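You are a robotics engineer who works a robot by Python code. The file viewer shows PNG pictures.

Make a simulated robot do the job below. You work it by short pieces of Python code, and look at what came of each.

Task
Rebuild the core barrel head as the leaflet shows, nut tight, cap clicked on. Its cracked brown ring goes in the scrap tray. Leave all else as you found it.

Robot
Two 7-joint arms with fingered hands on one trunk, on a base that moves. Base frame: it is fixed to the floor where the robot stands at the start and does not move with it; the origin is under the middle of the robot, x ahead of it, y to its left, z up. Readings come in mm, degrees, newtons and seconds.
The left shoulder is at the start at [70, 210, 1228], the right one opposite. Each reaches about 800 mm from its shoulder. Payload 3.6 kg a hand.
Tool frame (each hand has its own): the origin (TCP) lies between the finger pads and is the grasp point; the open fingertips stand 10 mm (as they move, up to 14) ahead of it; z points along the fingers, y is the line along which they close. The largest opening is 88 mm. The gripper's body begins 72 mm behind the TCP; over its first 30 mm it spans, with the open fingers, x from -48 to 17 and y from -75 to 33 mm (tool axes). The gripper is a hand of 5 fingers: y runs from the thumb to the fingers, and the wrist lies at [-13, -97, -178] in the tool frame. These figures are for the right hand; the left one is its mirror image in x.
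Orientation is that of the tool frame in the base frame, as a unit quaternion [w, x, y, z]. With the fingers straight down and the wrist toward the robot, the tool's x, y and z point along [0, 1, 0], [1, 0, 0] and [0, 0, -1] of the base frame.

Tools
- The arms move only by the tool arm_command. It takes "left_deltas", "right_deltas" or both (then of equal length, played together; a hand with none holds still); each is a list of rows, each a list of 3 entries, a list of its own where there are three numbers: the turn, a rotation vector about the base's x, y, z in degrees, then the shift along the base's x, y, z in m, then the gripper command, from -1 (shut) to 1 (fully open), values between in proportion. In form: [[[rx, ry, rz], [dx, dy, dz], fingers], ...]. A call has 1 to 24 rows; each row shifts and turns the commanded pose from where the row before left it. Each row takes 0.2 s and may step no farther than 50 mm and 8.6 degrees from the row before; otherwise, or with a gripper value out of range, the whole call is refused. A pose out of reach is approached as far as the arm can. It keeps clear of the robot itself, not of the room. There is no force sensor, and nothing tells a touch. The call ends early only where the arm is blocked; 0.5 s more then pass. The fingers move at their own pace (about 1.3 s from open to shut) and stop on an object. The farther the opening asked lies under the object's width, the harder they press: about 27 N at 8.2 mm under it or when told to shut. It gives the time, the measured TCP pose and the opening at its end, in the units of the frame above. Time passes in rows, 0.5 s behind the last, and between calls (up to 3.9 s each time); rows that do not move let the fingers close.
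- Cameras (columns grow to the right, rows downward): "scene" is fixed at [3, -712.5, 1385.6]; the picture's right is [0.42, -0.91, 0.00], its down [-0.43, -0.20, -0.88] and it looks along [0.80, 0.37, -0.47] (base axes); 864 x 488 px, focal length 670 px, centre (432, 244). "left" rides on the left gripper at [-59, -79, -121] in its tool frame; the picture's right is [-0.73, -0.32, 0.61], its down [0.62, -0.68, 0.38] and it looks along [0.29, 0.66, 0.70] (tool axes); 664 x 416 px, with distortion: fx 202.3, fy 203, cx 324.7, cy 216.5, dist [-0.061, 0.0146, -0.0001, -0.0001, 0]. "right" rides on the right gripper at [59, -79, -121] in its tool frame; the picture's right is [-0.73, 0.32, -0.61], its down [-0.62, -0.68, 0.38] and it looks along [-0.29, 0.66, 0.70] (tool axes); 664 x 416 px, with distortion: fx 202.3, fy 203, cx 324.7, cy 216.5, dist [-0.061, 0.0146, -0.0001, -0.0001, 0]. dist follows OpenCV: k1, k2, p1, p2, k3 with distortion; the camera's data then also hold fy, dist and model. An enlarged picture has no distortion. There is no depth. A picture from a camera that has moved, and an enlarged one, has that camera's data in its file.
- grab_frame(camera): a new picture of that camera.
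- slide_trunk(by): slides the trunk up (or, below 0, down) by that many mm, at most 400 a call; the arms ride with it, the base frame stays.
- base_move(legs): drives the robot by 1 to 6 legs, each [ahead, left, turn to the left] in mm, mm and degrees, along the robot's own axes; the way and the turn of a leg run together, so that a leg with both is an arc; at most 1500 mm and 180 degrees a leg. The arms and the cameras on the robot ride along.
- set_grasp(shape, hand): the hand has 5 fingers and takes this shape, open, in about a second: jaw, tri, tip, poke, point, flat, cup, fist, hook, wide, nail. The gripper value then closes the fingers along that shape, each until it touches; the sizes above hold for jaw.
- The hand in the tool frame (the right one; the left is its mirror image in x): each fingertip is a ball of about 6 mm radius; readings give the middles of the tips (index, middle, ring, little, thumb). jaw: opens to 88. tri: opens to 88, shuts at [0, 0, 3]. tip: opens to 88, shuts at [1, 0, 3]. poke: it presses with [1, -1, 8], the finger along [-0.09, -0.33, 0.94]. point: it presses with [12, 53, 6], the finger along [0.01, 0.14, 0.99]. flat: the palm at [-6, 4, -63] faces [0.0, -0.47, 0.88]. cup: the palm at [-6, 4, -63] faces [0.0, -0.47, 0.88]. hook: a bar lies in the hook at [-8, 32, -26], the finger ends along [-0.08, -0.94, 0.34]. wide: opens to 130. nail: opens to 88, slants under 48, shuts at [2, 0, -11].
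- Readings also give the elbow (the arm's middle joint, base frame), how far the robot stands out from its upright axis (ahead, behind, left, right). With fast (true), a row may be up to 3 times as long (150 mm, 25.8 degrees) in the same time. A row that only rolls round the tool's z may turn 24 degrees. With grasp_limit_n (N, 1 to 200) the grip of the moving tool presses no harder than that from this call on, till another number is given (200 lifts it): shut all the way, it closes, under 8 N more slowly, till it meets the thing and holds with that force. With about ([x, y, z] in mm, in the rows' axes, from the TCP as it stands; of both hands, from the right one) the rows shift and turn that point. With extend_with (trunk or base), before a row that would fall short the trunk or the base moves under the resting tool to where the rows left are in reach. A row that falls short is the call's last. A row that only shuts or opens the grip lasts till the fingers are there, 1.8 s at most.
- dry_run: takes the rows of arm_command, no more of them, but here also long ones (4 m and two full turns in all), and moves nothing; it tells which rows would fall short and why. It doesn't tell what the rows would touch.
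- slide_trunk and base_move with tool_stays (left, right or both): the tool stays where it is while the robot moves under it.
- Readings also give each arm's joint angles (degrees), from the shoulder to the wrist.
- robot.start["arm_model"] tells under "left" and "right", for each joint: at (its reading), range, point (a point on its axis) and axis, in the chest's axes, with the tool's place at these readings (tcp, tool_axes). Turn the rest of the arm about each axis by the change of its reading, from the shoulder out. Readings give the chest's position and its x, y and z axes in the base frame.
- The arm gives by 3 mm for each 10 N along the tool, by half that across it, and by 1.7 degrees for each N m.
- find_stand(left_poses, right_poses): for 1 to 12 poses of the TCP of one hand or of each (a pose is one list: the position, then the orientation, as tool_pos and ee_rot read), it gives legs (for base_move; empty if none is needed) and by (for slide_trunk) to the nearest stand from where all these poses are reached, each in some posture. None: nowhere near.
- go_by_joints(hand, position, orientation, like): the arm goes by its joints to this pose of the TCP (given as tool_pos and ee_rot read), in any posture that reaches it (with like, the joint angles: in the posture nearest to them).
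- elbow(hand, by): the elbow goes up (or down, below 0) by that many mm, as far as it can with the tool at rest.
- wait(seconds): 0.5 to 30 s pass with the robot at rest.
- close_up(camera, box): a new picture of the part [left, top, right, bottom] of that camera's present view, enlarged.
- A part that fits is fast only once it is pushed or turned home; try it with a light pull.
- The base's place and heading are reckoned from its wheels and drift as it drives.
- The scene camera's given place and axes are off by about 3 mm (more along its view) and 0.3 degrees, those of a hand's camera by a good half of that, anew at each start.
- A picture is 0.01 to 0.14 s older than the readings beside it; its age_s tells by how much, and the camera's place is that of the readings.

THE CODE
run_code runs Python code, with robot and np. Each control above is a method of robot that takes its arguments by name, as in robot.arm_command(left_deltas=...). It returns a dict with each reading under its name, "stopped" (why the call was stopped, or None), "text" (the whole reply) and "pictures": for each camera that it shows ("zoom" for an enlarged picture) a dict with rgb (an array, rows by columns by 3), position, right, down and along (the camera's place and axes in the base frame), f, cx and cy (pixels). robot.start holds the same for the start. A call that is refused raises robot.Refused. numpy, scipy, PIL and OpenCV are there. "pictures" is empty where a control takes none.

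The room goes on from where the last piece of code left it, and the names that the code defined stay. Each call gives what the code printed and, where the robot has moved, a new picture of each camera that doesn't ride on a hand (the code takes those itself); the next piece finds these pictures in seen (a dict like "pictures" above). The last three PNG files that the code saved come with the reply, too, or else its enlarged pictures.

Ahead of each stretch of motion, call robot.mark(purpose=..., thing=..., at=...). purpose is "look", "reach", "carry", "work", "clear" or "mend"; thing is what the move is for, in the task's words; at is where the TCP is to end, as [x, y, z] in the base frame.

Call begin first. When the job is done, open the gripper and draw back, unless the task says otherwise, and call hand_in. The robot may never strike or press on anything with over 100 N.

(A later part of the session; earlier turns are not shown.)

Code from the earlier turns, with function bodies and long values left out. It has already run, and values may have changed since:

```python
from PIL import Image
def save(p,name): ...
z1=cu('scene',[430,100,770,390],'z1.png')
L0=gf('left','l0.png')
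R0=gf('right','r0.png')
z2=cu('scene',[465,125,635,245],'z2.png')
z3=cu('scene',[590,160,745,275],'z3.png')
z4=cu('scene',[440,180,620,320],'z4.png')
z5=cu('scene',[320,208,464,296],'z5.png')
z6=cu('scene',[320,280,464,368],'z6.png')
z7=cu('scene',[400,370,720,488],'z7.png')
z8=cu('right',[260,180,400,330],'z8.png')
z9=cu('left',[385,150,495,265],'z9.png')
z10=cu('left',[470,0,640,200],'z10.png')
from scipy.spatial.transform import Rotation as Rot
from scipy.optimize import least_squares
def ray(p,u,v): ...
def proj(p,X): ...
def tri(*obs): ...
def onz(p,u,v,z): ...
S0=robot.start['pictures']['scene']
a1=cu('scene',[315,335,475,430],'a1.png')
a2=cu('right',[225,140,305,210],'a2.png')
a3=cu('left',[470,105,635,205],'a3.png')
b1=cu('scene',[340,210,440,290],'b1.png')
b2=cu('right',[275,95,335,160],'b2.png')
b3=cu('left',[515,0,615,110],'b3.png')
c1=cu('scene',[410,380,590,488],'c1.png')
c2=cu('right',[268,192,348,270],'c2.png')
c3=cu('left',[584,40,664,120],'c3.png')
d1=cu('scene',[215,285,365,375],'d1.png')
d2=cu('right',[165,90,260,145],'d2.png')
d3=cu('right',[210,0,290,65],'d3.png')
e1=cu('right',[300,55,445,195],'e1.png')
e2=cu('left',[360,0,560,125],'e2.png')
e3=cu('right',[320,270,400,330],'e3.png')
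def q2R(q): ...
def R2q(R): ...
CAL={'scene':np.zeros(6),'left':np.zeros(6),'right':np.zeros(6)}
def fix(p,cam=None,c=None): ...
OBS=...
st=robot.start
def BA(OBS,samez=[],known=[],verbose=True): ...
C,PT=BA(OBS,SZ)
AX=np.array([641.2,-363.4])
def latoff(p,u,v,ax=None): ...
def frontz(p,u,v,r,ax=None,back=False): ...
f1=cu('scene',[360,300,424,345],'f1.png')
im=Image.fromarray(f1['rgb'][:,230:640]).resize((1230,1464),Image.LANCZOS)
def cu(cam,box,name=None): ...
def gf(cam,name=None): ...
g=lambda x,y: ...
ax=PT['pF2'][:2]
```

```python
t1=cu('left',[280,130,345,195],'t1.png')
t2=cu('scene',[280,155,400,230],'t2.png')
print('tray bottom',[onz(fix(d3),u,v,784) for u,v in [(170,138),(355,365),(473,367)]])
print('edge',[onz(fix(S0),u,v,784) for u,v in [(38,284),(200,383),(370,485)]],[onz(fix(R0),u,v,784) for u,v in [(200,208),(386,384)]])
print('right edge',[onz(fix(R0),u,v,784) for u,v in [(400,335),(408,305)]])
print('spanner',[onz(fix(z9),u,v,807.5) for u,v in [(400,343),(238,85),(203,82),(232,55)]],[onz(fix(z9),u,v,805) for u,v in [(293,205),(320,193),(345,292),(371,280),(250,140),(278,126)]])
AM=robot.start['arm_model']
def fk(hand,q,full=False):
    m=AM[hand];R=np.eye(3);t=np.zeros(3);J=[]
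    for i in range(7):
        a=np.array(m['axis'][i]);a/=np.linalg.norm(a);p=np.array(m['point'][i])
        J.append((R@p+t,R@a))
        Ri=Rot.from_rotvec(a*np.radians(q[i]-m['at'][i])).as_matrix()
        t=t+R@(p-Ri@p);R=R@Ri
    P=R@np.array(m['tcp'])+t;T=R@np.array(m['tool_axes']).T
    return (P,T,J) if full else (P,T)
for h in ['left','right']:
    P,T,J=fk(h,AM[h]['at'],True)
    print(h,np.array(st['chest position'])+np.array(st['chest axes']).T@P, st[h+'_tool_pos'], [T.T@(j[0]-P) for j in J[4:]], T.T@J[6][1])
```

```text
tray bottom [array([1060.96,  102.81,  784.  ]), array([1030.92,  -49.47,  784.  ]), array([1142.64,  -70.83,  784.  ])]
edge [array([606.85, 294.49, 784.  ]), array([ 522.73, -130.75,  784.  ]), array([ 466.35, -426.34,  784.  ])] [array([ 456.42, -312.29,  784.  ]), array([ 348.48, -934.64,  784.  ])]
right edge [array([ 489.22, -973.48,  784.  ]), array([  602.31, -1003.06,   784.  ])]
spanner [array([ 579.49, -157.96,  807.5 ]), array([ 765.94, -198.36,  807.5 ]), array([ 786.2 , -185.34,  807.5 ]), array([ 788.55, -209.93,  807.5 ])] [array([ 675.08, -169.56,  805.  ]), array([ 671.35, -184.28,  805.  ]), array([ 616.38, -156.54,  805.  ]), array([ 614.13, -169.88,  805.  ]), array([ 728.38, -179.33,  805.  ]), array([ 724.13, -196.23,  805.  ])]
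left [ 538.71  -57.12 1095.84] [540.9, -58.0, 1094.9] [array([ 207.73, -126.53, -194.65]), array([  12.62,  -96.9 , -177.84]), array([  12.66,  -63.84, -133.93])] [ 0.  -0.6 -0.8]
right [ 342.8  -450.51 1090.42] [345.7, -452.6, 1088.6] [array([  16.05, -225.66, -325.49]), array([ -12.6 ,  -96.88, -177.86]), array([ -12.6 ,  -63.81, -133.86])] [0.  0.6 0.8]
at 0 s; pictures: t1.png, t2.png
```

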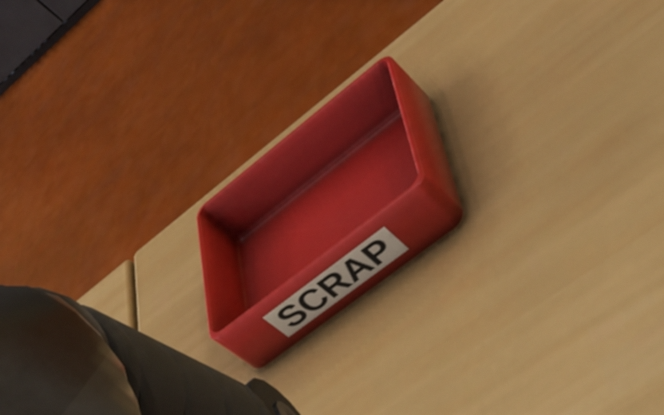

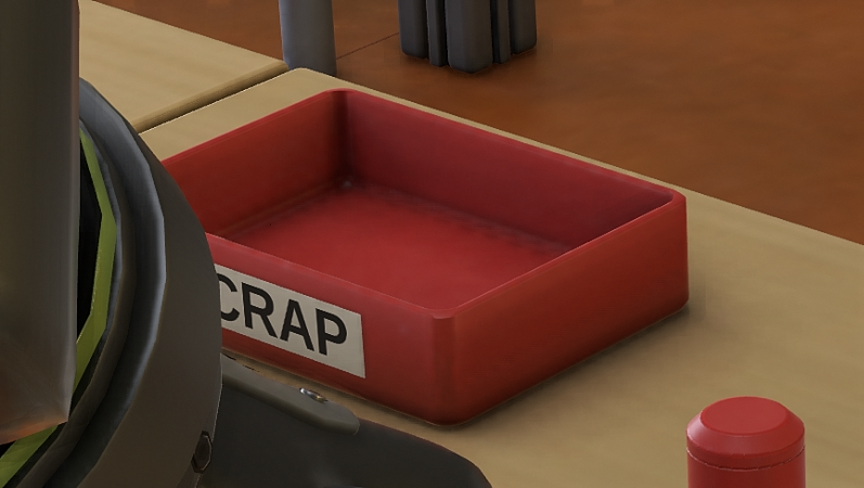

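```python
for z in (100,200,300): print(z,[onz(fix(R0),u,v,z) for u,v in [(0,263),(72,295),(84,312),(68,343),(0,398)]],[onz(fix(L0),u,v,z) for u,v in [(495,412),(555,397),(610,412)]])
def TR(hand,psi,th):
    ps,t=np.radians([psi,th]);f=np.array([np.cos(ps),np.sin(ps),0]);up=np.array([0,0,1.])
    z=f*np.cos(t)-up*np.sin(t);r=np.array([np.sin(ps),-np.cos(ps),0])
    y=r if hand=='right' else -r
    return np.stack([np.cross(y,z),y,z],1)
print(TR('right',90,90),TR('left',-90,90))
def ik(hand,P,T,q0,it=60,margin=4):
    m=AM[hand];lo,hi=np.array(m['range']).T;lo=lo+margin;hi=hi-margin;q=np.clip(np.array(q0,float),lo,hi)
    for k in range(it):
        p,t,J=fk(hand,q,True)
        e=np.r_[(P-p)/200,Rot.from_matrix(T@t.T).as_rotvec()]
        if np.linalg.norm(e)<1e-3: return q,0.
        Jm=np.array([np.r_[np.cross(a,p-o)/200,a] for o,a in J]).T
        e=e*min(1,0.5/np.linalg.norm(e))
        w=np.ones(7)
        for _ in range(2):
            Jw=Jm*w;dq=np.degrees(w*(Jw.T@np.linalg.solve(Jw@Jw.T+1e-3*np.eye(6),e)))
            bad=((q+dq<lo)&(q<=lo+.01))|((q+dq>hi)&(q>=hi-.01))
            if not bad.any():break
            w[bad]=0
        q=np.clip(q+dq,lo,hi)
    return q,float(np.linalg.norm(e))
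def tochest(P,T,base):
    bx,by,hd,cz=base;Rb=Rot.from_euler('z',hd,degrees=True).as_matrix()
    return Rb.T@(np.array(P,float)-[bx,by,cz]),Rb.T@T
rng=np.random.default_rng(0)
def iks(hand,P,T,base,n=12):
    lo,hi=np.array(AM[hand]['range']).T;p,t=tochest(P,T,base);out=[]
    for k in range(n):
        q,e=ik(hand,p,t,lo+(hi-lo)*rng.uniform(.15,.85,7))
        if e==0: out.append(q)
    return out
for h in ['left','right']:
    P,T,J=fk(h,AM[h]['at'],True);print(np.linalg.norm(J[1][0]-J[3][0]),np.linalg.norm(J[5][0]-J[3][0]),np.linalg.norm(J[5][0]-P))
uT=(PT['pN2']-PT['pN1'])[:2];uT/=np.linalg.norm(uT);print(np.degrees(np.arctan2(uT[1],uT[0])))
PEG={}
for i in range(4):
    PEG['N%d'%(i+1)]=PT['pN1'][:2]+uT*79.6*i;PEG['F%d'%(i+1)]=PT['pF1'][:2]+uT*79.6*i
print(PEG)
print(robot.find_stand(left_poses=[[1085,10,840]+R2q(TR('left',-50,50)),[690,-181,803]+R2q(TR('left',168,90)),[641,-363,872]+R2q(TR('left',-60,50))],right_poses=[[576,-767,804]+R2q(TR('right',30,50)),[641,-363,872]+R2q(TR('right',30,50)),[641,-363,1060]+R2q(TR('right',30,50)),[495,-750,804]+R2q(TR('right',30,50))])['text'])
```

```text
100 [array([225.23,  95.24, 100.  ]), array([ 221.86, -107.39,  100.  ]), array([ 194.64, -175.1 ,  100.  ]), array([ 111.49, -213.95,  100.  ]), array([ -16.51, -205.93,  100.  ])] [array([232.75,  69.78, 100.  ]), array([ 224.18, -120.46,  100.  ]), array([ 175.23, -207.13,  100.  ])]
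200 [array([228.58,  51.6 , 200.  ]), array([ 225.52, -132.85,  200.  ]), array([ 200.73, -194.49,  200.  ]), array([ 125.04, -229.85,  200.  ]), array([   8.53, -222.55,  200.  ])] [array([253.38,  53.07, 200.  ]), array([ 245.57, -120.12,  200.  ]), array([ 201.01, -199.03,  200.  ])]
300 [array([231.93,   7.96, 300.  ]), array([ 229.17, -158.31,  300.  ]), array([ 206.82, -213.87,  300.  ]), array([ 138.59, -245.75,  300.  ]), array([  33.56, -239.18,  300.  ])] [array([274.  ,  36.35, 300.  ]), array([ 266.96, -119.79,  300.  ]), array([ 226.79, -190.93,  300.  ])]
[[ 0.  1.  0.]
 [ 1. -0.  0.]
 [ 0.  0. -1.]] [[-0.  1.  0.]
 [ 1.  0. -0.]
 [-0. -0. -1.]]
308.13802102304743 292.703416447434 202.919540705177
308.1658157550899 292.69755721563513 202.92205400103757
-102.32866526042345
{'N1': array([ 544.97, -516.29]), 'F1': array([ 626.79, -533.59]), 'N2': array([ 527.97, -594.06]), 'F2': array([ 609.79, -611.35]), 'N3': array([ 510.98, -671.82]), 'F3': array([ 592.8 , -689.12]), 'N4': array([ 493.98, -749.59]), 'F4': array([ 575.8 , -766.88])}
legs: [[300.0, -75.0, 0.0], [0.0, 0.0, -30.0]]
by: -300.0
at 0 s; pictures: scene
```

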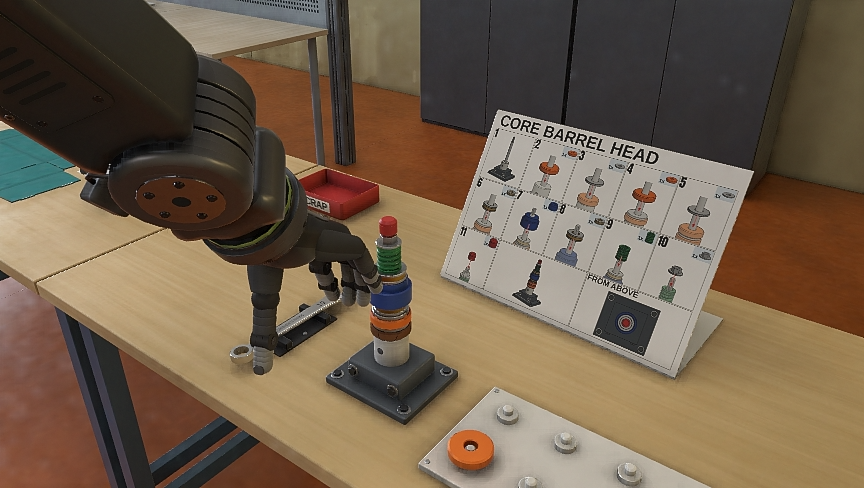

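```python
def marg(hand,q):
    lo,hi=np.array(AM[hand]['range']).T;return np.minimum(q-lo,hi-q).min()
def best(hand,P,T,base,n=8):
    s=iks(hand,P,T,base,n)
    if not s: return None
    return max(s,key=lambda q:marg(hand,q))
import time;t0=time.time()
for base in [(245,-250,-12,1228),(200,-260,-12,1228),(260,-200,-20,1228)]:
    print('BASE',base)
    for psi in (10,40,70):
        o=[]
        for n,P in [('top',[*AX,1060]),('bot',[*AX,872]),('N1',[*PEG['N1'],804]),('N4',[*PEG['N4'],804]),('F4',[*PEG['F4'],804])]:
            q=best('right',P,TR('right',psi,50),base,5);o.append((n,None if q is None else int(marg('right',q))))
        print(psi,o)
    print('nut',[(psi,(lambda q:None if q is None else int(marg('right',q)))(best('right',[*AX,1002],TR('right',psi,90),base,4))) for psi in range(-90,271,45)])
    for cz in (1228,1100,1000):
        b=base[:3]+(cz,)
        print('tray',cz,[(psi,th,best('left',[1085,10,815],TR('left',psi,th),b,3) is not None) for psi,th in [(-40,50),(-40,30),(-30,10)]])
print(time.time()-t0)
```

```text
BASE (245, -250, -12, 1228)
10 [('top', None), ('bot', 6), ('N1', 5), ('N4', 17), ('F4', 7)]
40 [('top', None), ('bot', 4), ('N1', 10), ('N4', 41), ('F4', 41)]
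70 [('top', None), ('bot', 19), ('N1', 25), ('N4', 26), ('F4', 47)]
nut [(-90, None), (-45, None), (0, None), (45, 5), (90, 8), (135, 16), (180, 8), (225, 7), (270, None)]
tray 1228 [(-40, 50, False), (-40, 30, False), (-30, 10, False)]
tray 1100 [(-40, 50, True), (-40, 30, True), (-30, 10, True)]
tray 1000 [(-40, 50, True), (-40, 30, True), (-30, 10, True)]
BASE (200, -260, -12, 1228)
10 [('top', None), ('bot', 4), ('N1', 8), ('N4', 15), ('F4', 27)]
40 [('top', 7), ('bot', 14), ('N1', 16), ('N4', 41), ('F4', 21)]
70 [('top', 10), ('bot', 28), ('N1', 29), ('N4', 56), ('F4', 39)]
nut [(-90, None), (-45, None), (0, 4), (45, None), (90, 20), (135, 14), (180, 4), (225, 4), (270, None)]
tray 1228 [(-40, 50, False), (-40, 30, False), (-30, 10, False)]
tray 1100 [(-40, 50, False), (-40, 30, False), (-30, 10, False)]
tray 1000 [(-40, 50, False), (-40, 30, False), (-30, 10, False)]
BASE (260, -200, -20, 1228)
10 [('top', 7), ('bot', 6), ('N1', 20), ('N4', 36), ('F4', 44)]
40 [('top', None), ('bot', 4), ('N1', 9), ('N4', 51), ('F4', 41)]
70 [('top', 4), ('bot', 6), ('N1', 21), ('N4', 42), ('F4', 29)]
nut [(-90, None), (-45, None), (0, None), (45, 7), (90, 11), (135, None), (180, 8), (225, 4), (270, None)]
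tray 1228 [(-40, 50, False), (-40, 30, False), (-30, 10, False)]
tray 1100 [(-40, 50, True), (-40, 30, False), (-30, 10, True)]
tray 1000 [(-40, 50, True), (-40, 30, True), (-30, 10, True)]
16.750995874404907
at 0 s; pictures: none, as the robot has not moved
```

```python
def rotm(a,ang):
    return Rot.from_rotvec(np.outer(ang,a)).as_matrix()
def ang_about(a,u,v):
    u=u-np.outer(u@a,a) if u.ndim==2 else u-(u@a)*a
    v=v-np.outer(v@a,a) if v.ndim==2 else v-(v@a)*a
    return np.arctan2(np.cross(u,v)@a,(u*v).sum(-1))
def dec3(R,a1,a2,a3,sgn):
    v=R@a3;c=np.clip(v@a1,-1,1)
    A=a1@a3;B=a1@np.cross(a2,a3);ph=np.arctan2(B,A);n=np.hypot(A,B)
    t2=ph+sgn*np.arccos(np.clip(c/n,-1,1));R2=rotm(a2,t2)
    t1=ang_about(a1,R2@a3,v);R1=rotm(a1,t1)
    R3=np.transpose(R1@R2,(0,2,1))@R
    t3=ang_about(a3,a2,R3@a2)
    return np.stack([t1,t2,t3],1)
GEO={}
for h in AM:
    m=AM[h];a=np.array(m['axis']);a/=np.linalg.norm(a,axis=1)[:,None];p=np.array(m['point'])
    S,E,W=p[1],p[3],p[5];q4=np.linspace(2,144,300)
    Wq=E+rotm(a[3],np.radians(q4-m['at'][3]))@(W-E);d=np.linalg.norm(Wq-S,axis=1);k=d.argmax()
    T0=np.array(m['tool_axes']).T;U,_,V=np.linalg.svd(T0);T0=U@V
    GEO[h]=dict(a=a,S=S,E=E,W=W,q4=q4[k:],d=d[k:],T0=T0,Wt=T0.T@(W-np.array(m['tcp'])),at=np.array(m['at']),lo=np.array(m['range'])[:,0],hi=np.array(m['range'])[:,1])
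def aik(h,P,T,base,n=72):
    G=GEO[h];a=G['a'];p,t=tochest(P,T,base);W=p+t@G['Wt'];v=W-G['S'];d=np.linalg.norm(v)
    if d>G['d'][0] or d<G['d'][-1]: return np.zeros((0,7)),np.zeros(0),np.zeros((0,3))
    q4=np.interp(d,G['d'][::-1],G['q4'][::-1]);R4=rotm(a[3],[np.radians(q4-G['at'][3])])[0]
    w0=G['E']+R4@(G['W']-G['E'])-G['S']
    R0=Rot.align_vectors([v],[w0])[0].as_matrix();Rs=rotm(v/d,np.linspace(0,2*np.pi,n,endpoint=False))@R0
    Rw=np.transpose(Rs@R4,(0,2,1))@t@G['T0'].T
    el=G['S']+Rs@(G['E']-G['S']);Q=[]
    for s1 in (1,-1):
        qs=dec3(Rs,*a[:3],s1)
        for s2 in (1,-1):
            q=np.degrees(np.c_[qs,np.zeros(n),dec3(Rw,*a[4:],s2)])+G['at'];q[:,3]=q4;Q.append((q+180)%360-180)
    Q=np.concatenate(Q);el=np.tile(el,(4,1));mg=np.minimum(Q-G['lo'],G['hi']-Q).min(1);k=mg>0
    bx,by,hd,cz=base;el=el@Rot.from_euler('z',hd,degrees=True).as_matrix().T+[bx,by,cz]
    return Q[k],mg[k],el[k]
def bm(h,P,T,base):
    Q,m,e=aik(h,P,T,base,48);return int(m.max()) if len(m) else -1
Q,m,e=aik('right',[*AX,872],TR('right',40,50),(200,-260,-12,1228));print(len(Q),m.max(),fk('right',Q[m.argmax()]),tochest([*AX,872],TR('right',40,50),(200,-260,-12,1228)))
res=[]
for bx in (120,170,220,270):
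  for by in (-250,-150,-50,50):
    for hd in (-45,-30,-15,0):
      for cz in (1080,1160,1240):
        base=(bx,by,hd,cz)
        sc=[]
        for psi in (0,20,40,60):
            sc.append(min(bm('right',P,TR('right',psi,50),base) for P in ([*AX,1060],[*AX,872],[*PEG['N1'],804],[*PEG['N4'],804],[*PEG['F3'],804])))
        tr=max(bm('left',[1085,10,815],TR('left',ps,th),base[:3]+(z,)) for ps,th in[(-50,50),(-50,30)] for z in (1050,))
        res.append((max(sc),base,sc,tr))
res.sort(key=lambda r:-r[0])
for r in res[:12]:print(r)
print()
for r in [r for r in res if r[3]>5][:15]:print(r)
```

```text
39 18.308906414650593 (array([ 453.09,   -9.41, -356.  ]), array([[ 0.47,  0.79,  0.4 ],
       [ 0.6 , -0.62,  0.51],
       [ 0.64, -0.  , -0.77]])) (array([ 453.06,   -9.41, -356.  ]), array([[ 0.47,  0.79,  0.4 ],
       [ 0.6 , -0.62,  0.51],
       [ 0.64,  0.  , -0.77]]))
(38, (120, -150, -30, 1080), [6, 14, 22, 38], -1)
(37, (120, -150, -30, 1160), [6, 15, 23, 37], -1)
(34, (170, -150, -45, 1080), [2, 14, 26, 34], 43)
(33, (120, -250, -30, 1160), [-1, 7, 15, 33], -1)
(33, (220, -150, -45, 1080), [4, 12, 20, 33], 58)
(33, (220, -50, -45, 1080), [10, 19, 33, -1], 49)
(32, (120, -250, -30, 1240), [-1, 9, 19, 32], -1)
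(32, (120, -50, -30, 1080), [11, 20, 32, -1], -1)
(32, (220, -150, -45, 1160), [1, 10, 21, 32], 58)
(31, (170, -150, -30, 1240), [4, 14, 19, 31], 18)
(31, (170, -50, -30, 1080), [8, 16, 31, -1], 24)
(30, (170, -150, -30, 1080), [4, 10, 17, 30], 18)

(34, (170, -150, -45, 1080), [2, 14, 26, 34], 43)
(33, (220, -150, -45, 1080), [4, 12, 20, 33], 58)
(33, (220, -50, -45, 1080), [10, 19, 33, -1], 49)
(32, (220, -150, -45, 1160), [1, 10, 21, 32], 58)
(31, (170, -150, -30, 1240), [4, 14, 19, 31], 18)
(31, (170, -50, -30, 1080), [8, 16, 31, -1], 24)
(30, (170, -150, -30, 1080), [4, 10, 17, 30], 18)
(30, (170, -150, -30, 1160), [5, 10, 18, 30], 18)
(30, (170, -50, -30, 1160), [6, 10, 30, -1], 24)
(28, (220, -250, -45, 1160), [-1, 3, 10, 28], 52)
(27, (170, -150, -45, 1240), [2, 14, 27, -1], 43)
(27, (220, -250, -45, 1240), [-1, 3, 14, 27], 52)
(26, (170, -150, -45, 1160), [1, 12, 26, 21], 43)
(23, (170, -50, -45, 1080), [13, 23, 20, -1], 50)
(23, (270, -50, -45, 1080), [7, 15, 23, -1], 42)
at 0 s; pictures: none, as the robot has not moved
```

```python
for base in [(180,-140,-33,1228),(180,-140,-33,1150),(200,-150,-35,1228),(200,-150,-35,1330),(190,-170,-35,1228),(190,-170,-35,1150)]:
    print('BASE',base)
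    for psi in (45,60,75,90):
        print('  ',psi,[bm('right',P,TR('right',psi,50),base) for P in [[*AX,1060],[*AX,872]]+[[*PEG[k],804] for k in PEG]])
    print('  nut',[(psi,bm('right',[*AX,1002],TR('right',psi,90),base)) for psi in range(-60,300,30)])
    print('  Lsp',bm('left',[690,-181,803],TR('left',168,90),base),bm('left',[690,-181,803],TR('left',-12,90),base),
       [(az,bm('left',[*(AX+110*np.array([np.cos(np.radians(az)),np.sin(np.radians(az))])),1002],TR('left',az+180,90),base)) for az in range(0,211,30)])
    print('  Lring',[(psi,bm('left',[*AX,872],TR('left',psi,50),base),bm('left',[*AX,1060],TR('left',psi,50),base)) for psi in (-60,-90,-120,-150)])
    print('  tray',[(cz,bm('left',[1085,10,815],TR('left',-50,45),base[:3]+(cz,))) for cz in (1228,1180,1130,1080)])
```

```text
BASE (180, -140, -33, 1228)
   45 [27, 29, 46, 58, 54, 61, 67, 51, 50, -1]
   60 [31, 46, 53, 57, 60, 53, 47, 29, 31, -1]
   75 [38, 50, 55, 47, 42, 34, 37, -1, -1, -1]
   90 [48, 47, 41, 31, 35, -1, -1, -1, -1, -1]
  nut [(-60, -1), (-30, -1), (0, 1), (30, 11), (60, 21), (90, 30), (120, 41), (150, 37), (180, 17), (210, -1), (240, -1), (270, -1)]
  Lsp 47 2 [(0, 37), (30, 36), (60, 20), (90, 6), (120, 7), (150, 7), (180, -1), (210, -1)]
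  Lring [(-60, 9, 7), (-90, 21, 15), (-120, 38, 22), (-150, 53, 39)]
  tray [(1228, -1), (1180, -1), (1130, -1), (1080, 27)]
BASE (180, -140, -33, 1150)
   45 [27, 25, 33, 51, 42, 58, 54, 61, 54, 46]
   60 [31, 38, 40, 60, 50, 59, 50, 43, 36, -1]
   75 [38, 45, 49, 50, 47, 39, 32, 26, 20, -1]
   90 [45, 50, 42, 34, 35, 25, 22, -1, -1, -1]
  nut [(-60, -1), (-30, -1), (0, 1), (30, 12), (60, 22), (90, 32), (120, 37), (150, 33), (180, 13), (210, -1), (240, -1), (270, -1)]
  Lsp 40 2 [(0, 33), (30, 31), (60, 19), (90, 7), (120, 8), (150, 4), (180, -1), (210, -1)]
  Lring [(-60, 3, 11), (-90, 11, 15), (-120, 29, 22), (-150, 46, 39)]
  tray [(1228, -1), (1180, -1), (1130, -1), (1080, 27)]
BASE (200, -150, -35, 1228)
   45 [24, 26, 43, 57, 51, 62, 64, 57, 53, 28]
   60 [28, 43, 50, 57, 60, 57, 48, 39, 40, -1]
   75 [34, 50, 59, 52, 45, 38, 40, -1, -1, -1]
   90 [44, 47, 42, 38, 37, -1, 15, -1, -1, -1]
  nut [(-60, -1), (-30, -1), (0, 1), (30, 10), (60, 21), (90, 31), (120, 40), (150, 38), (180, 20), (210, -1), (240, -1), (270, -1)]
  Lsp 44 4 [(0, 39), (30, 32), (60, 15), (90, 4), (120, 7), (150, 8), (180, 2), (210, -1)]
  Lring [(-60, 9, 7), (-90, 20, 8), (-120, 32, 15), (-150, 48, 32)]
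  tray [(1228, -1), (1180, -1), (1130, 34), (1080, 45)]
BASE (200, -150, -35, 1330)
   45 [23, 39, 57, 45, 61, 41, 50, -1, -1, -1]
   60 [34, 43, 58, 41, 52, -1, 29, -1, -1, -1]
   75 [40, 43, 50, -1, 38, -1, -1, -1, -1, -1]
   90 [50, 39, 40, -1, -1, -1, -1, -1, -1, -1]
  nut [(-60, -1), (-30, -1), (0, 0), (30, 8), (60, 19), (90, 31), (120, 41), (150, 37), (180, 23), (210, -1), (240, -1), (270, -1)]
  Lsp 55 8 [(0, 44), (30, 38), (60, 19), (90, 2), (120, 4), (150, 6), (180, 3), (210, -1)]
  Lring [(-60, 17, 3), (-90, 35, 6), (-120, 50, 21), (-150, 55, 38)]
  tray [(1228, -1), (1180, -1), (1130, 34), (1080, 45)]
BASE (190, -170, -35, 1228)
   45 [23, 25, 43, 54, 50, 60, 61, 60, 55, 37]
   60 [29, 42, 49, 56, 58, 58, 50, 44, 43, -1]
   75 [36, 47, 58, 51, 49, 41, 40, -1, -1, -1]
   90 [45, 44, 45, 37, 41, -1, 23, -1, -1, -1]
  nut [(-60, -1), (-30, -1), (0, -1), (30, 8), (60, 20), (90, 30), (120, 38), (150, 35), (180, 21), (210, -1), (240, -1), (270, -1)]
  Lsp 46 4 [(0, 39), (30, 31), (60, 14), (90, 6), (120, 6), (150, 6), (180, 1), (210, -1)]
  Lring [(-60, 10, 5), (-90, 20, 7), (-120, 31, 14), (-150, 47, 31)]
  tray [(1228, -1), (1180, -1), (1130, 20), (1080, 37)]
BASE (190, -170, -35, 1150)
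   45 [26, 21, 30, 47, 37, 54, 48, 61, 58, 54]
   60 [29, 36, 36, 55, 45, 60, 54, 50, 40, 35]
   75 [36, 42, 45, 57, 49, 45, 37, 32, 31, -1]
   90 [45, 48, 45, 40, 36, 33, 29, -1, -1, -1]
  nut [(-60, -1), (-30, -1), (0, -1), (30, 8), (60, 21), (90, 32), (120, 37), (150, 33), (180, 16), (210, -1), (240, -1), (270, -1)]
  Lsp 35 0 [(0, 33), (30, 28), (60, 14), (90, 6), (120, 6), (150, 6), (180, -1), (210, -1)]
  Lring [(-60, 3, 10), (-90, 9, 6), (-120, 21, 14), (-150, 38, 31)]
  tray [(1228, -1), (1180, -1), (1130, 20), (1080, 37)]
at 0 s; pictures: none, as the robot has not moved
```

```python
S={}
def upd(r):
    for k,v in r.items():
        if k not in('pictures','text'): S[k]=v
    if r.get('stopped'): print('STOPPED',r['stopped'])
    return r
upd(robot.start)
robot.mark(purpose='reach',thing='cap of the core barrel head',at=[641,-363,1017])
r=upd(robot.base_move(legs=[[242,-94,-35]]));print(r['text'])
L1=gf('left','l1.png');R1=gf('right','r1.png')
```

```text
time_s: 2.5
left_tool_pos: [617.3, -518.4, 1092.7]
left_ee_rot: [-0.003, 0.882, 0.471, 0.001]
left_opening: 87.7
left_shape: jaw
left_fingertips: [[-5.4, 48.7, 2.4], [9.0, 49.7, 3.7], [23.0, 50.6, -0.8], [36.9, 47.3, -15.2], [0.0, -50.3, 1.2]]
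left_joint angles: [102.7, 10.5, -96.7, 93.1, 65.3, -81.0, 85.9]
left_elbow: [640.1, -176.0, 1292.6]
right_tool_pos: [236.8, -734.0, 1086.8]
right_ee_rot: [-0.003, 0.883, 0.469, 0.0]
right_opening: 87.7
right_shape: jaw
right_fingertips: [[4.4, 48.5, 2.5], [-8.9, 50.7, 3.4], [-22.3, 49.4, 0.3], [-35.9, 47.7, -16.0], [0.1, -50.2, 1.2]]
right_joint angles: [9.8, 146.8, -48.7, 128.9, 7.5, 9.4, 116.2]
right_elbow: [16.5, -520.9, 1472.6]
trunk travel left (down, up): [-763.0, 177.0]
robot x, y, heading: [199.2, -169.2, -34.0]
stands out: [607.0, 267.0, 292.0, 516.0]
chest position: [202.5, -169.7, 1227.9]
chest axes: [[0.8292, -0.5589, -0.0033], [0.5589, 0.8292, 0.0022], [0.0015, -0.0037, 1.0]]
at 3 s; pictures: scene, l1.png, r1.png
```

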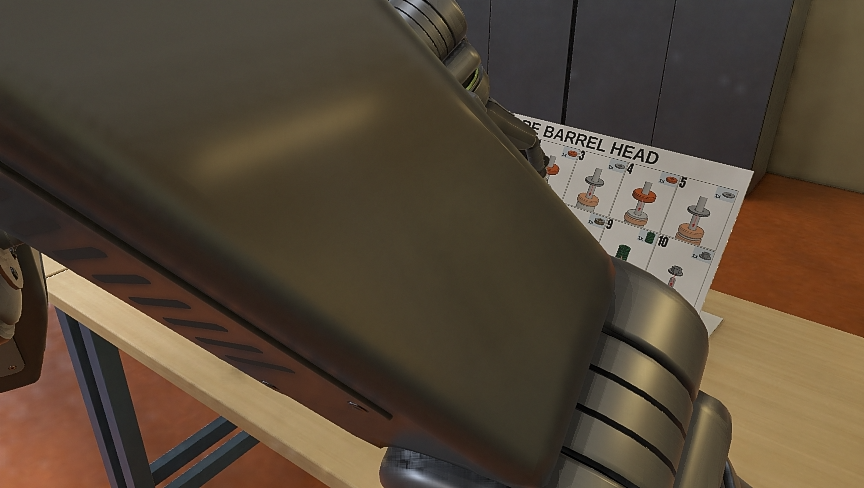

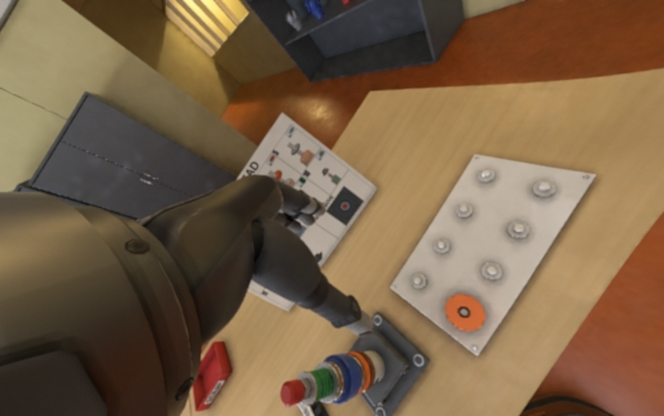

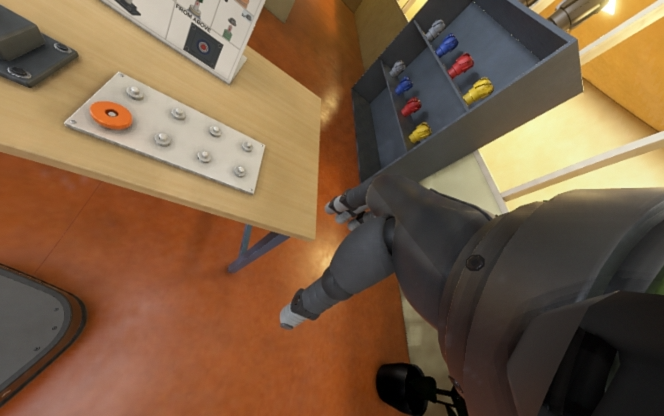

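```python
h1=cu('left',[385,225,535,360],'h1.png')
h2=cu('left',[440,145,605,255],'h2.png')
h3=cu('left',[270,305,440,416],'h3.png')
```

```text
at 3 s; pictures: h1.png, h2.png, h3.png
```

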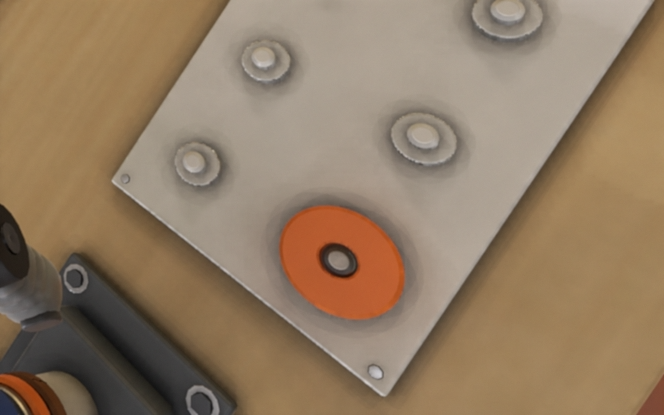

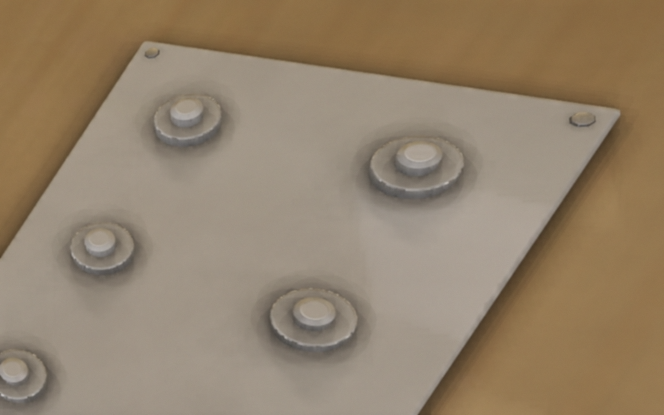

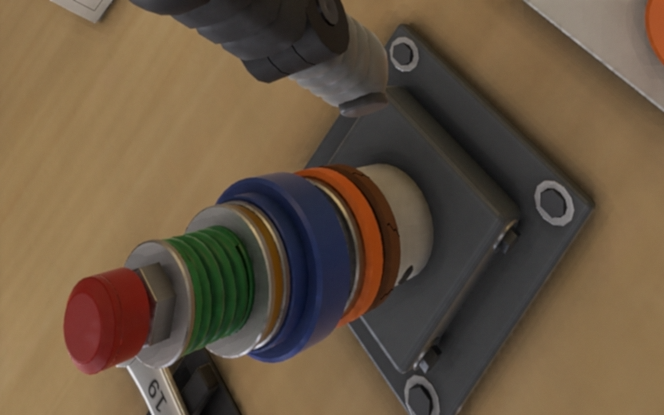

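```python
h4=cu('right',[55,65,190,155],'h4.png')
h5=cu('right',[150,100,275,200],'h5.png')
h6=cu('right',[0,25,90,90],'h6.png')
```

```text
at 3 s; pictures: h4.png, h5.png, h6.png
```

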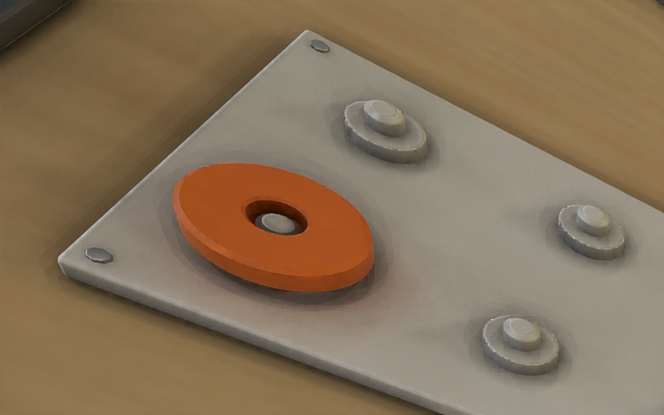

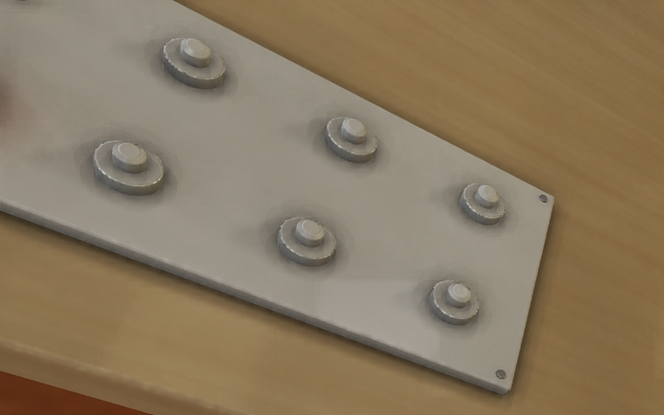

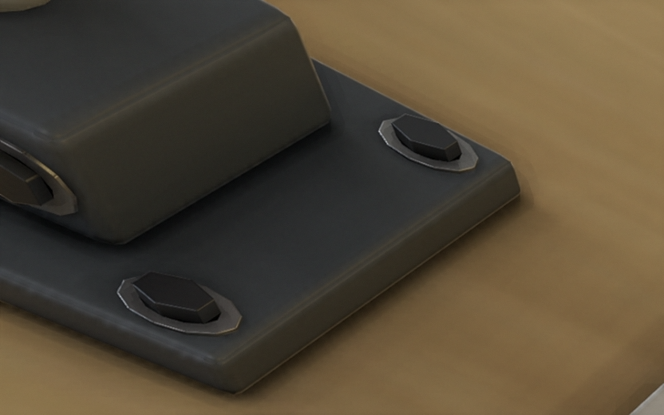

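```python
for p in [S0,z1,z2,z3,z4,z5,z6,z7,a1,b1,c1,d1,f1,t2]: p['vid']='S'
for p in [L0,z9,z10,a3,b3,c3,e2,t1]: p['vid']='L0'
for p in [R0,z8,a2,b2,c2,d2,d3,e1,e3]: p['vid']='R0'
for p in [L1,h1,h2,h3]: p['vid']='L1'
for p in [R1,h4,h5,h6]: p['vid']='R1'
def add(n,*o): OBS.setdefault(n,[]).extend(o)
add('FR',(h1,201,404),(h3,551,202),(h6,173,292));add('BR',(h1,73,278),(h3,401,54),(h6,424,131));add('FL',(h3,418,400))
add('sFL',(h1,125,178),(h4,319,45));add('sNL',(h1,375,372),(h4,98,254))
add('pF1',(h1,193,160),(h4,381,108));add('pF2',(h1,262,56),(h4,592,214),(h5,195,47));add('pN1',(h1,338,260),(h4,277,221));add('pN2',(h1,422,134),(h4,519,326),(h5,128,151))
add('pF3',(h2,98,238),(h5,354,126),(z7,621,430));add('pF4',(h2,185,106),(h5,487,192));add('pN3',(h2,314,309),(h5,310,228));add('pN4',(h2,419,153),(h5,460,291),(e3,316,188))
add('sFR',(h2,152,52),(h5,543,198));add('sNR',(h2,583,118),(h5,501,374),(e3,316,327))
add('cap',(h3,83,326));add('dot',(h3,404,276))
SZ=[['FL','FR','BR','BL'],['sFL','sNL','sFR','sNR'],['pF1','pF2','pN2','pN1','pF3','pF4','pN3','pN4']]
OLD={'S','L0','R0'}
VC={};DR=np.zeros(3)
def vfix(p,c=None,dr=None):
    vid=p.get('vid')
    if c is None: c=VC.get(vid,np.zeros(6))
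    q=fix(p,c=c)
    if vid in OLD:
        dr=DR if dr is None else dr
        Rz=Rot.from_euler('z',dr[2],degrees=True).as_matrix();c0=np.array([200,-170,0.])
        q['position']=Rz@(q['position']-c0)+c0+[dr[0],dr[1],0]
        for k in('right','down','along'): q[k]=Rz@q[k]
    return q
def BA2(verbose=True):
    global DR
    names=list(OBS);vids=sorted({o[0]['vid'] for n in names for o in OBS[n]});nv=len(vids)
    X0=np.array([PT[n] if n in PT else tri(*[(vfix(p),u,v) for p,u,v in OBS[n]])[0] for n in names])
    sig=np.array([2.5,2.5,3,.25,.25,.25])
    pics={}
    for i,n in enumerate(names):
        for p,u,v in OBS[n]: pics.setdefault(id(p),[p,[],[]]);pics[id(p)][1].append(i);pics[id(p)][2].append((u,v))
    def res(x):
        Cc=x[3:3+6*nv].reshape(-1,6);X=x[3+6*nv:].reshape(-1,3);r=[x[:3]/[10,10,1.],(Cc/sig).ravel()]
        for p,idx,uv in pics.values():
            q=vfix(p,Cc[vids.index(p['vid'])],x[:3]);s=np.maximum(1.0,0.2*p['f']/np.linalg.norm(X0[idx]-p['position'],axis=1))
            r.append(((proj(q,X[idx])-uv)/s[:,None]).ravel())
        for g in SZ:
            z=X[[names.index(n) for n in g],2];r.append((z-z.mean())/0.1)
        return np.concatenate(r)
    s=least_squares(res,np.r_[DR,np.concatenate([VC.get(v,np.zeros(6)) for v in vids]),X0.ravel()],loss='soft_l1',x_scale='jac')
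    DR=s.x[:3]
    for i,v in enumerate(vids): VC[v]=s.x[3+6*i:9+6*i]
    PT.update(zip(names,s.x[3+6*nv:].reshape(-1,3)))
    if verbose:
        print('DR',DR,s.cost);[print(v,VC[v]) for v in vids]
        for n in names: print(n,PT[n],[np.round(proj(vfix(p),PT[n])[0]-[u,v],1).tolist() for p,u,v in OBS[n]])
BA2()
print(np.mean([PT[k] for k in('FL','FR','BR','BL')],0))
```

```text
DR [ 5.03 -4.98  0.79] 35.89333232327017
L0 [-1.28 -0.4   0.52 -0.01  0.23 -0.3 ]
L1 [ 0.5  -1.82  0.79 -0.27  0.07 -0.05]
R0 [-0.05  0.58 -6.85 -0.15 -0.03  0.12]
R1 [-1.12  0.1  -5.18 -0.11 -0.13  0.03]
S [ 1.93  2.31  2.84  0.02  0.1  -0.25]
FL [ 614.6  -296.95  797.29] [[0.6, -0.2], [0.1, -0.1], [0.2, 0.1], [-0.2, 1.4]]
FR [ 591.88 -411.05  797.3 ] [[-0.1, 0.7], [-0.3, 0.2], [-0.0, -0.8], [-0.7, -0.1], [0.5, 0.5], [0.2, -0.9]]
BR [ 683.97 -428.79  797.32] [[0.2, -0.4], [-1.4, 0.3], [-0.2, 0.0], [-0.4, -0.4], [-0.2, 0.6]]
BL [ 706.68 -314.9   797.32] [[0.7, 0.7], [-0.4, 1.4]]
dot [ 626.69 -358.66  844.74] [[-0.1, -1.5], [-1.6, 0.5], [0.2, 0.3], [0.5, -2.0]]
sFL [ 679.   -504.31  791.94] [[0.2, -0.1], [-0.2, -0.2], [0.3, 0.3], [-0.6, 0.0], [-0.0, 0.0]]
sNL [ 528.18 -475.03  791.93] [[0.0, -0.5], [0.2, -0.0], [0.7, -1.1], [-0.5, 0.3]]
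pF1 [ 637.99 -533.48  807.63] [[-0.1, 0.3], [0.0, -1.5], [-0.6, 1.7], [0.8, 0.6]]
pF2 [ 622.44 -611.82  807.6 ] [[0.1, 0.3], [0.6, 0.2], [0.4, 0.2], [0.2, -0.5], [-0.4, -1.0]]
pN2 [ 539.7  -595.5   807.62] [[-0.2, 0.5], [0.9, -1.0], [-0.0, 0.8], [0.8, 0.4], [-0.2, -0.8]]
pN1 [ 555.51 -517.4   807.63] [[0.3, -0.4], [-1.2, 0.7], [-0.9, -0.4], [-0.3, 1.3]]
rs [ 681.41 -196.57  786.58] [[0.2, 0.1], [-0.2, -0.3], [0.2, -0.0]]
ringc [ 585.47 -158.04  806.6 ] [[-0.9, -0.3], [0.2, 1.3], [-0.4, -0.9]]
lTL [1063.59 -347.5  1048.29] [[0.1, 0.3], [0.1, -0.3]]
lTR [ 962.04 -751.64 1044.83] [[-0.0, -0.3], [-0.2, 0.3]]
g1 [ 946.29 -406.77  868.36] [[-0.1, 0.2], [-0.2, -0.2]]
g2 [ 903.68 -395.14  793.35] [[0.0, -0.1], [0.1, 0.1]]
g3 [ 904.83 -560.65  868.73] [[-0.2, 0.6], [-0.5, -0.8]]
g4 [1008.76 -340.8   944.36] [[-0.1, -0.3], [0.3, 0.7], [1.8, 0.3]]
cap [ 650.15 -363.1  1026.89] [[-0.3, 1.8], [2.0, -3.3], [0.1, -0.1]]
pF3 [ 606.9  -689.87  807.6 ] [[1.2, 0.7], [0.1, -0.4], [0.5, -1.2]]
pF4 [ 592.   -768.01  807.61] [[0.1, 0.8], [1.1, -0.4]]
pN3 [ 524.16 -674.06  807.61] [[0.1, 0.2], [0.2, -0.2]]
pN4 [ 508.84 -751.92  807.61] [[0.2, -0.7], [-0.7, 0.1], [-0.0, -0.3]]
sFR [ 618.07 -810.74  791.94] [[-0.2, -0.2], [-0.2, 0.5]]
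sNR [ 467.89 -781.74  791.94] [[-0.3, -0.8], [-0.3, 0.2], [-0.7, 0.2]]
[ 649.28 -362.92  797.31]
at 3 s; pictures: none, as the robot has not moved
```

```python
from scipy.interpolate import CubicSpline, PchipInterpolator
from scipy.spatial.transform import Slerp
AX=np.array([649.4,-363.0])
for k in PEG: PEG[k]=PT['p'+k][:2].copy()
def pose(h): return np.array(S[h+'_tool_pos'],float),q2R(S[h+'_ee_rot'])
def BASE():
    x=S['chest axes'];c=S['chest position'];return (c[0],c[1],np.degrees(np.arctan2(x[0][1],x[0][0])),c[2])
CMD={h:pose(h) for h in('left','right')};GR={'left':1.,'right':1.}
def gv(w): return float(np.clip(2*w/88-1,-1,1))
def mkpath(h,wps,vmax=42,wmax=7.8,n=None,g=None,gat=0.0,start=None,blend=25,ease=True):
    """polyline through wps [(P,T or None)] with rounded corners -> list of (P,T,g)"""
    P0,T0=start or CMD[h];Ps=[P0];Ts=[T0]
    for P,T in wps: Ps.append(np.array(P,float));Ts.append(Ts[-1] if T is None else T)
    Ps=np.array(Ps);seg=np.array([max(np.linalg.norm(Ps[i+1]-Ps[i])/vmax,np.degrees(Rot.from_matrix(Ts[i+1]@Ts[i].T).magnitude())/wmax,1e-6) for i in range(len(wps))])
    s=np.r_[0,np.cumsum(seg)];L=s[-1];sl=Slerp(s,Rot.from_matrix(np.array(Ts)))
    N=n or max(1,int(np.ceil(L+(1.0 if ease and L>1.5 else 0))))
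    w=np.ones(N)
    if ease and N>2: w[0]=w[-1]=0.5
    u=np.clip(np.cumsum(w)/w.sum()*L,0,L);out=[]
    for k,x in enumerate(u):
        b=min(0.6,x,L-x) if blend else 0
        xs=np.linspace(x-b,x+b,7);P=np.array([np.interp(xs,s,Ps[:,j]).mean() for j in range(3)])
        out.append((P,sl(x).as_matrix(),GR[h] if (g is None or (k+1)/N<=gat) else g))
    return out
def torows(h,path,start=None):
    P0,T0=start or CMD[h];rows=[]
    for P,T,g in path:
        rows.append([np.degrees(Rot.from_matrix(T@T0.T).as_rotvec()).tolist(),((P-P0)/1000).tolist(),float(g)]);P0,T0=P,T
    return rows
def status(h):
    P,T=pose(h);print(h,'pos',P,'err',P-CMD[h][0],'rerr',np.degrees(Rot.from_matrix(T@CMD[h][1].T).as_rotvec()),'open',S[h+'_opening'],'q',S[h+'_joint angles'],'t',S['time_s'],'chest z',S['chest position'][2])
def run(left=None,right=None,quiet=False,**kw):
    paths={h:list(p) for h,p in(('left',left),('right',right)) if p}
    N=max(len(p) for p in paths.values())
    for p in paths.values(): p+= [p[-1]]*(N-len(p))
    for i in range(0,N,24):
        r=upd(robot.arm_command(**{h+'_deltas':torows(h,p[i:i+24]) for h,p in paths.items()},**kw))
        for h,p in paths.items():
            e=p[i:i+24][-1];CMD[h]=(e[0].copy(),e[1].copy());GR[h]=e[2]
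        if r['stopped']:
            print(r['text'])
            for h in paths: CMD[h]=pose(h)
            raise RuntimeError('stopped')
    if not quiet:
        for h in paths: status(h)
    return r
def dry(left=None,right=None):
    paths={h:list(p) for h,p in(('left',left),('right',right)) if p}
    N=max(len(p) for p in paths.values())
    for p in paths.values(): p+= [p[-1]]*(N-len(p))
    r=robot.dry_run(**{h+'_deltas':torows(h,p[:24]) for h,p in paths.items()});print(N,'rows:',r['text']);return r
print(BASE())
pl=mkpath('left',[([660,-300,1110],TR('left',200,90)),([690,-170,1050],TR('left',175,90)),([695,-170,930],TR('left',169,90))])
r=dry(left=pl);print(r.keys())
pr=mkpath('right',[([600,-400,1090],TR('right',100,90)),([*AX,1062],TR('right',110,90))])
r=dry(right=pr)
for psi in (60,110,160):
    Q,m,e=aik('right',[*AX,1010],TR('right',psi,90),BASE())
    for i in np.argsort(-m)[:40:4]: print(psi,Q[i].round(),int(m[i]),e[i].round())
```

```text
(202.5, -169.7, np.float64(-33.98088234846122), 1227.9)
13 rows: every row is in reach
left fingertips at the last pose, as now bent (base frame): [[680.0, -214.0, 931.0], [694.0, -217.0, 929.0], [708.0, -220.0, 932.0], [721.0, -221.0, 948.0], [705.0, -117.0, 931.0]]
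dict_keys(['stopped', 'text', 'every row is in reach', 'left fingertips at the last pose, as now bent (base frame)', 'pictures'])
15 rows: right hand would fall short: row 4, 5, 6, 7, 8, 9, 10, 11, 12, 13, 15 (row 4: joint 2, 7 at its end (1 is at the shoulder); short by 33.0 mm and 2.0 degrees; the last pose is in reach with the trunk moved by 50.0 mm; with extend_with the robot looks for a place from which the rows are in reach)
right fingertips at the last pose, as now bent (base frame): [[692.0, -339.0, 1063.0], [698.0, -352.0, 1062.0], [703.0, -365.0, 1065.0], [705.0, -378.0, 1081.0], [601.0, -378.0, 1064.0]]
60 [ 115.   -2. -123.  102. -111.   60.  -71.] 21 [ 396. -509. 1346.]
60 [ 112.    0. -119.  102. -113.   63.  -72.] 17 [ 396. -521. 1332.]
60 [ 125.   -9. -132.  102. -104.   48.  -66.] 14 [ 394. -468. 1383.]
60 [ 127.  -11. -134.  102. -102.   44.  -65.] 11 [ 393. -452. 1393.]
60 [ 130.  -14. -137.  102.   80.  -41.  116.] 8 [ 391. -435. 1401.]
60 [ 133.  -17. -140.  102.   82.  -37.  117.] 6 [ 390. -418. 1408.]
60 [ 135.  -20. -142.  102.   85.  -33.  118.] 3 [ 388. -400. 1413.]
60 [ 138.  -23. -144.  102.  -93.   29.  -62.] 0 [ 386. -382. 1417.]
110 [ 100.   16. -109.  101.   71.  -42.   43.] 37 [ 356. -597. 1273.]
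110 [ 104.   15. -113.  101.   73.  -38.   45.] 33 [ 358. -591. 1290.]
110 [ 107.   13. -117.  101.   74.  -34.   47.] 29 [ 360. -583. 1307.]
110 [ 111.   12. -121.  101. -104.   30. -131.] 25 [ 362. -574. 1323.]
110 [ 114.    9. -125.  101.   77.  -26.   51.] 21 [ 365. -563. 1338.]
110 [ 117.    7. -129.  101. -102.   23. -127.] 18 [ 367. -551. 1352.]
110 [ 120.    5. -133.  101.   79.  -19.   55.] 14 [ 369. -538. 1365.]
110 [ 122.    2. -136.  101.   80.  -15.   57.] 10 [ 371. -524. 1376.]
110 [ 125.   -1. -139.  101. -100.   11. -120.] 7 [ 373. -508. 1387.]
110 [ 127.   -4. -142.  101. -101.    7. -115.] 4 [ 375. -492. 1396.]
160 [  99.   12. -111.   80.  -46.   47.  125.] 34 [ 374. -579. 1268.]
160 [  99.   12. -111.   80.  134.  -47.  -55.] 30 [ 374. -579. 1268.]
160 [ 90.  14. -97.  80. -62.  55. 132.] 26 [ 369. -589. 1225.]
160 [ 87.  14. -93.  80. 113. -58. -46.] 23 [ 367. -589. 1210.]
160 [ 110.    5. -128.   80.  -19.   40.  109.] 18 [ 383. -550. 1319.]
160 [ 113.    3. -132.   80.  -12.   39.  104.] 14 [ 385. -540. 1329.]
160 [ 108.    7. -124.   80.  153.  -41.  -67.] 10 [ 380. -559. 1307.]
160 [ 71.  12. -70.  80.  93. -74. -42.] 7 [ 364. -574. 1138.]
160 [ 110.    5. -128.   80.  161.  -40.  -71.] 3 [ 383. -550. 1319.]
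at 3 s; pictures: scene
```

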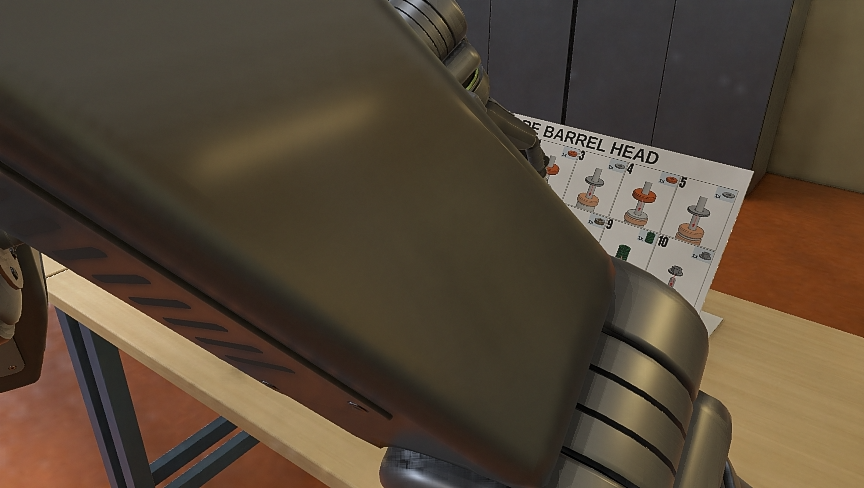

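```python
robot.mark(purpose='reach',thing='spanner',at=[695,-170,930])
pl=mkpath('left',[([660,-300,1110],TR('left',205,90)),([690,-170,1050],TR('left',175,90)),([695,-170,930],TR('left',169,90))],g=gv(46),gat=0.4)
run(left=pl)
print(S['left_fingertips'],S['left_elbow'])
L2=gf('left','l2.png');L2['vid']='L2'
for P,T in [([*AX,1060],TR('right',50,50)),([*AX,872],TR('right',50,50)),([*PEG['N2'],804],TR('right',50,50)),([*PEG['F3'],804],TR('right',50,50)),([*AX,1060],TR('right',110,90))]:
    Q,m,e=aik('right',P,T,BASE());print()
    for i in np.argsort(-m)[:24:5]: print(Q[i].round(),int(m[i]),e[i].round())
```

```text
left pos [ 696.5 -167.8  930.1] err [1.5 2.2 0.1] rerr [-0.09  0.24 -0.02] open 46.0 q [91.1, 79.7, -114.4, 114.6, 108.8, -39.5, -47.9] t 6.6 chest z 1230.0
[[-5.3, 28.8, 3.7], [9.1, 28.6, 2.7], [22.4, 30.0, 0.0], [35.4, 28.5, -9.0], [0.0, -30.1, 1.5]] [611.5, 170.8, 1219.4]

[ 104.   22. -112.  118.   36.  -53.  143.] 25 [ 329. -614. 1291.]
[ 100.   24. -108.  118. -144.   55.  -41.] 19 [ 326. -620. 1271.]
[ 108.   21. -117.  118. -145.   50.  -32.] 19 [ 332. -606. 1310.]
[ 119.   14. -128.  118. -148.   43.  -17.] 16 [ 340. -572. 1363.]
[  77.   26.  -84.  118. -146.   68.  -62.] 13 [ 314. -624. 1167.]

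[  65.   22. -105.  102.    6.  -50.  136.] 30 [ 311. -599. 1102.]
[ 49.  24. -86. 102.   7. -52. 116.] 29 [ 273. -581. 1041.]
[ 30.  18. -62. 102.   7. -54.  91.] 26 [ 234. -526.  978.]
[ 17.   9. -46. 102.   5. -56.  72.] 25 [ 216. -463.  944.]
[  77.   18. -119.  102.    5.  -49.  152.] 20 [ 342. -596. 1148.]

[ 28.  49. -59.  91.  45. -19.  63.] 52 [ 116. -621. 1045.]
[ 43.  53. -82.  91.  22. -12.  97.] 52 [ 136. -647. 1083.]
[  9.  34. -25.  91.  53. -36.  31.] 45 [ 108. -548.  977.]
[  16.   43.  -40.   91. -128.   27. -136.] 35 [ 106. -587. 1008.]
[  4.  17.  -5.  91.  48. -50.  14.] 31 [ 135. -478.  940.]

[ 41.  36. -56.  57.  96. -25.   7.] 55 [ 206. -613. 1044.]
[ 49.  39. -75.  57. 113. -18.   2.] 50 [ 212. -629. 1069.]
[ 31.  25. -24.  57.  72. -39.   4.] 41 [ 213. -570. 1002.]
[  64.   39. -106.   57.   -3.   10.  139.] 33 [ 235. -645. 1112.]
[  69.   37. -118.   57.   31.   11.  113.] 28 [ 248. -646. 1127.]

[ 106.   18. -107.  102.   80.  -44.   39.] 37 [ 347. -594. 1304.]
[ 109.   16. -111.  102.  -98.   40. -140.] 31 [ 347. -587. 1322.]
[ 116.   13. -119.  102.   87.  -32.   41.] 27 [ 348. -569. 1354.]
[ 120.   11. -123.  102.  -90.   28. -139.] 23 [ 349. -558. 1369.]
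[  86.   19.  -84.  102. -111.   63. -148.] 18 [ 348. -605. 1212.]
at 7 s; pictures: scene, l2.png
```

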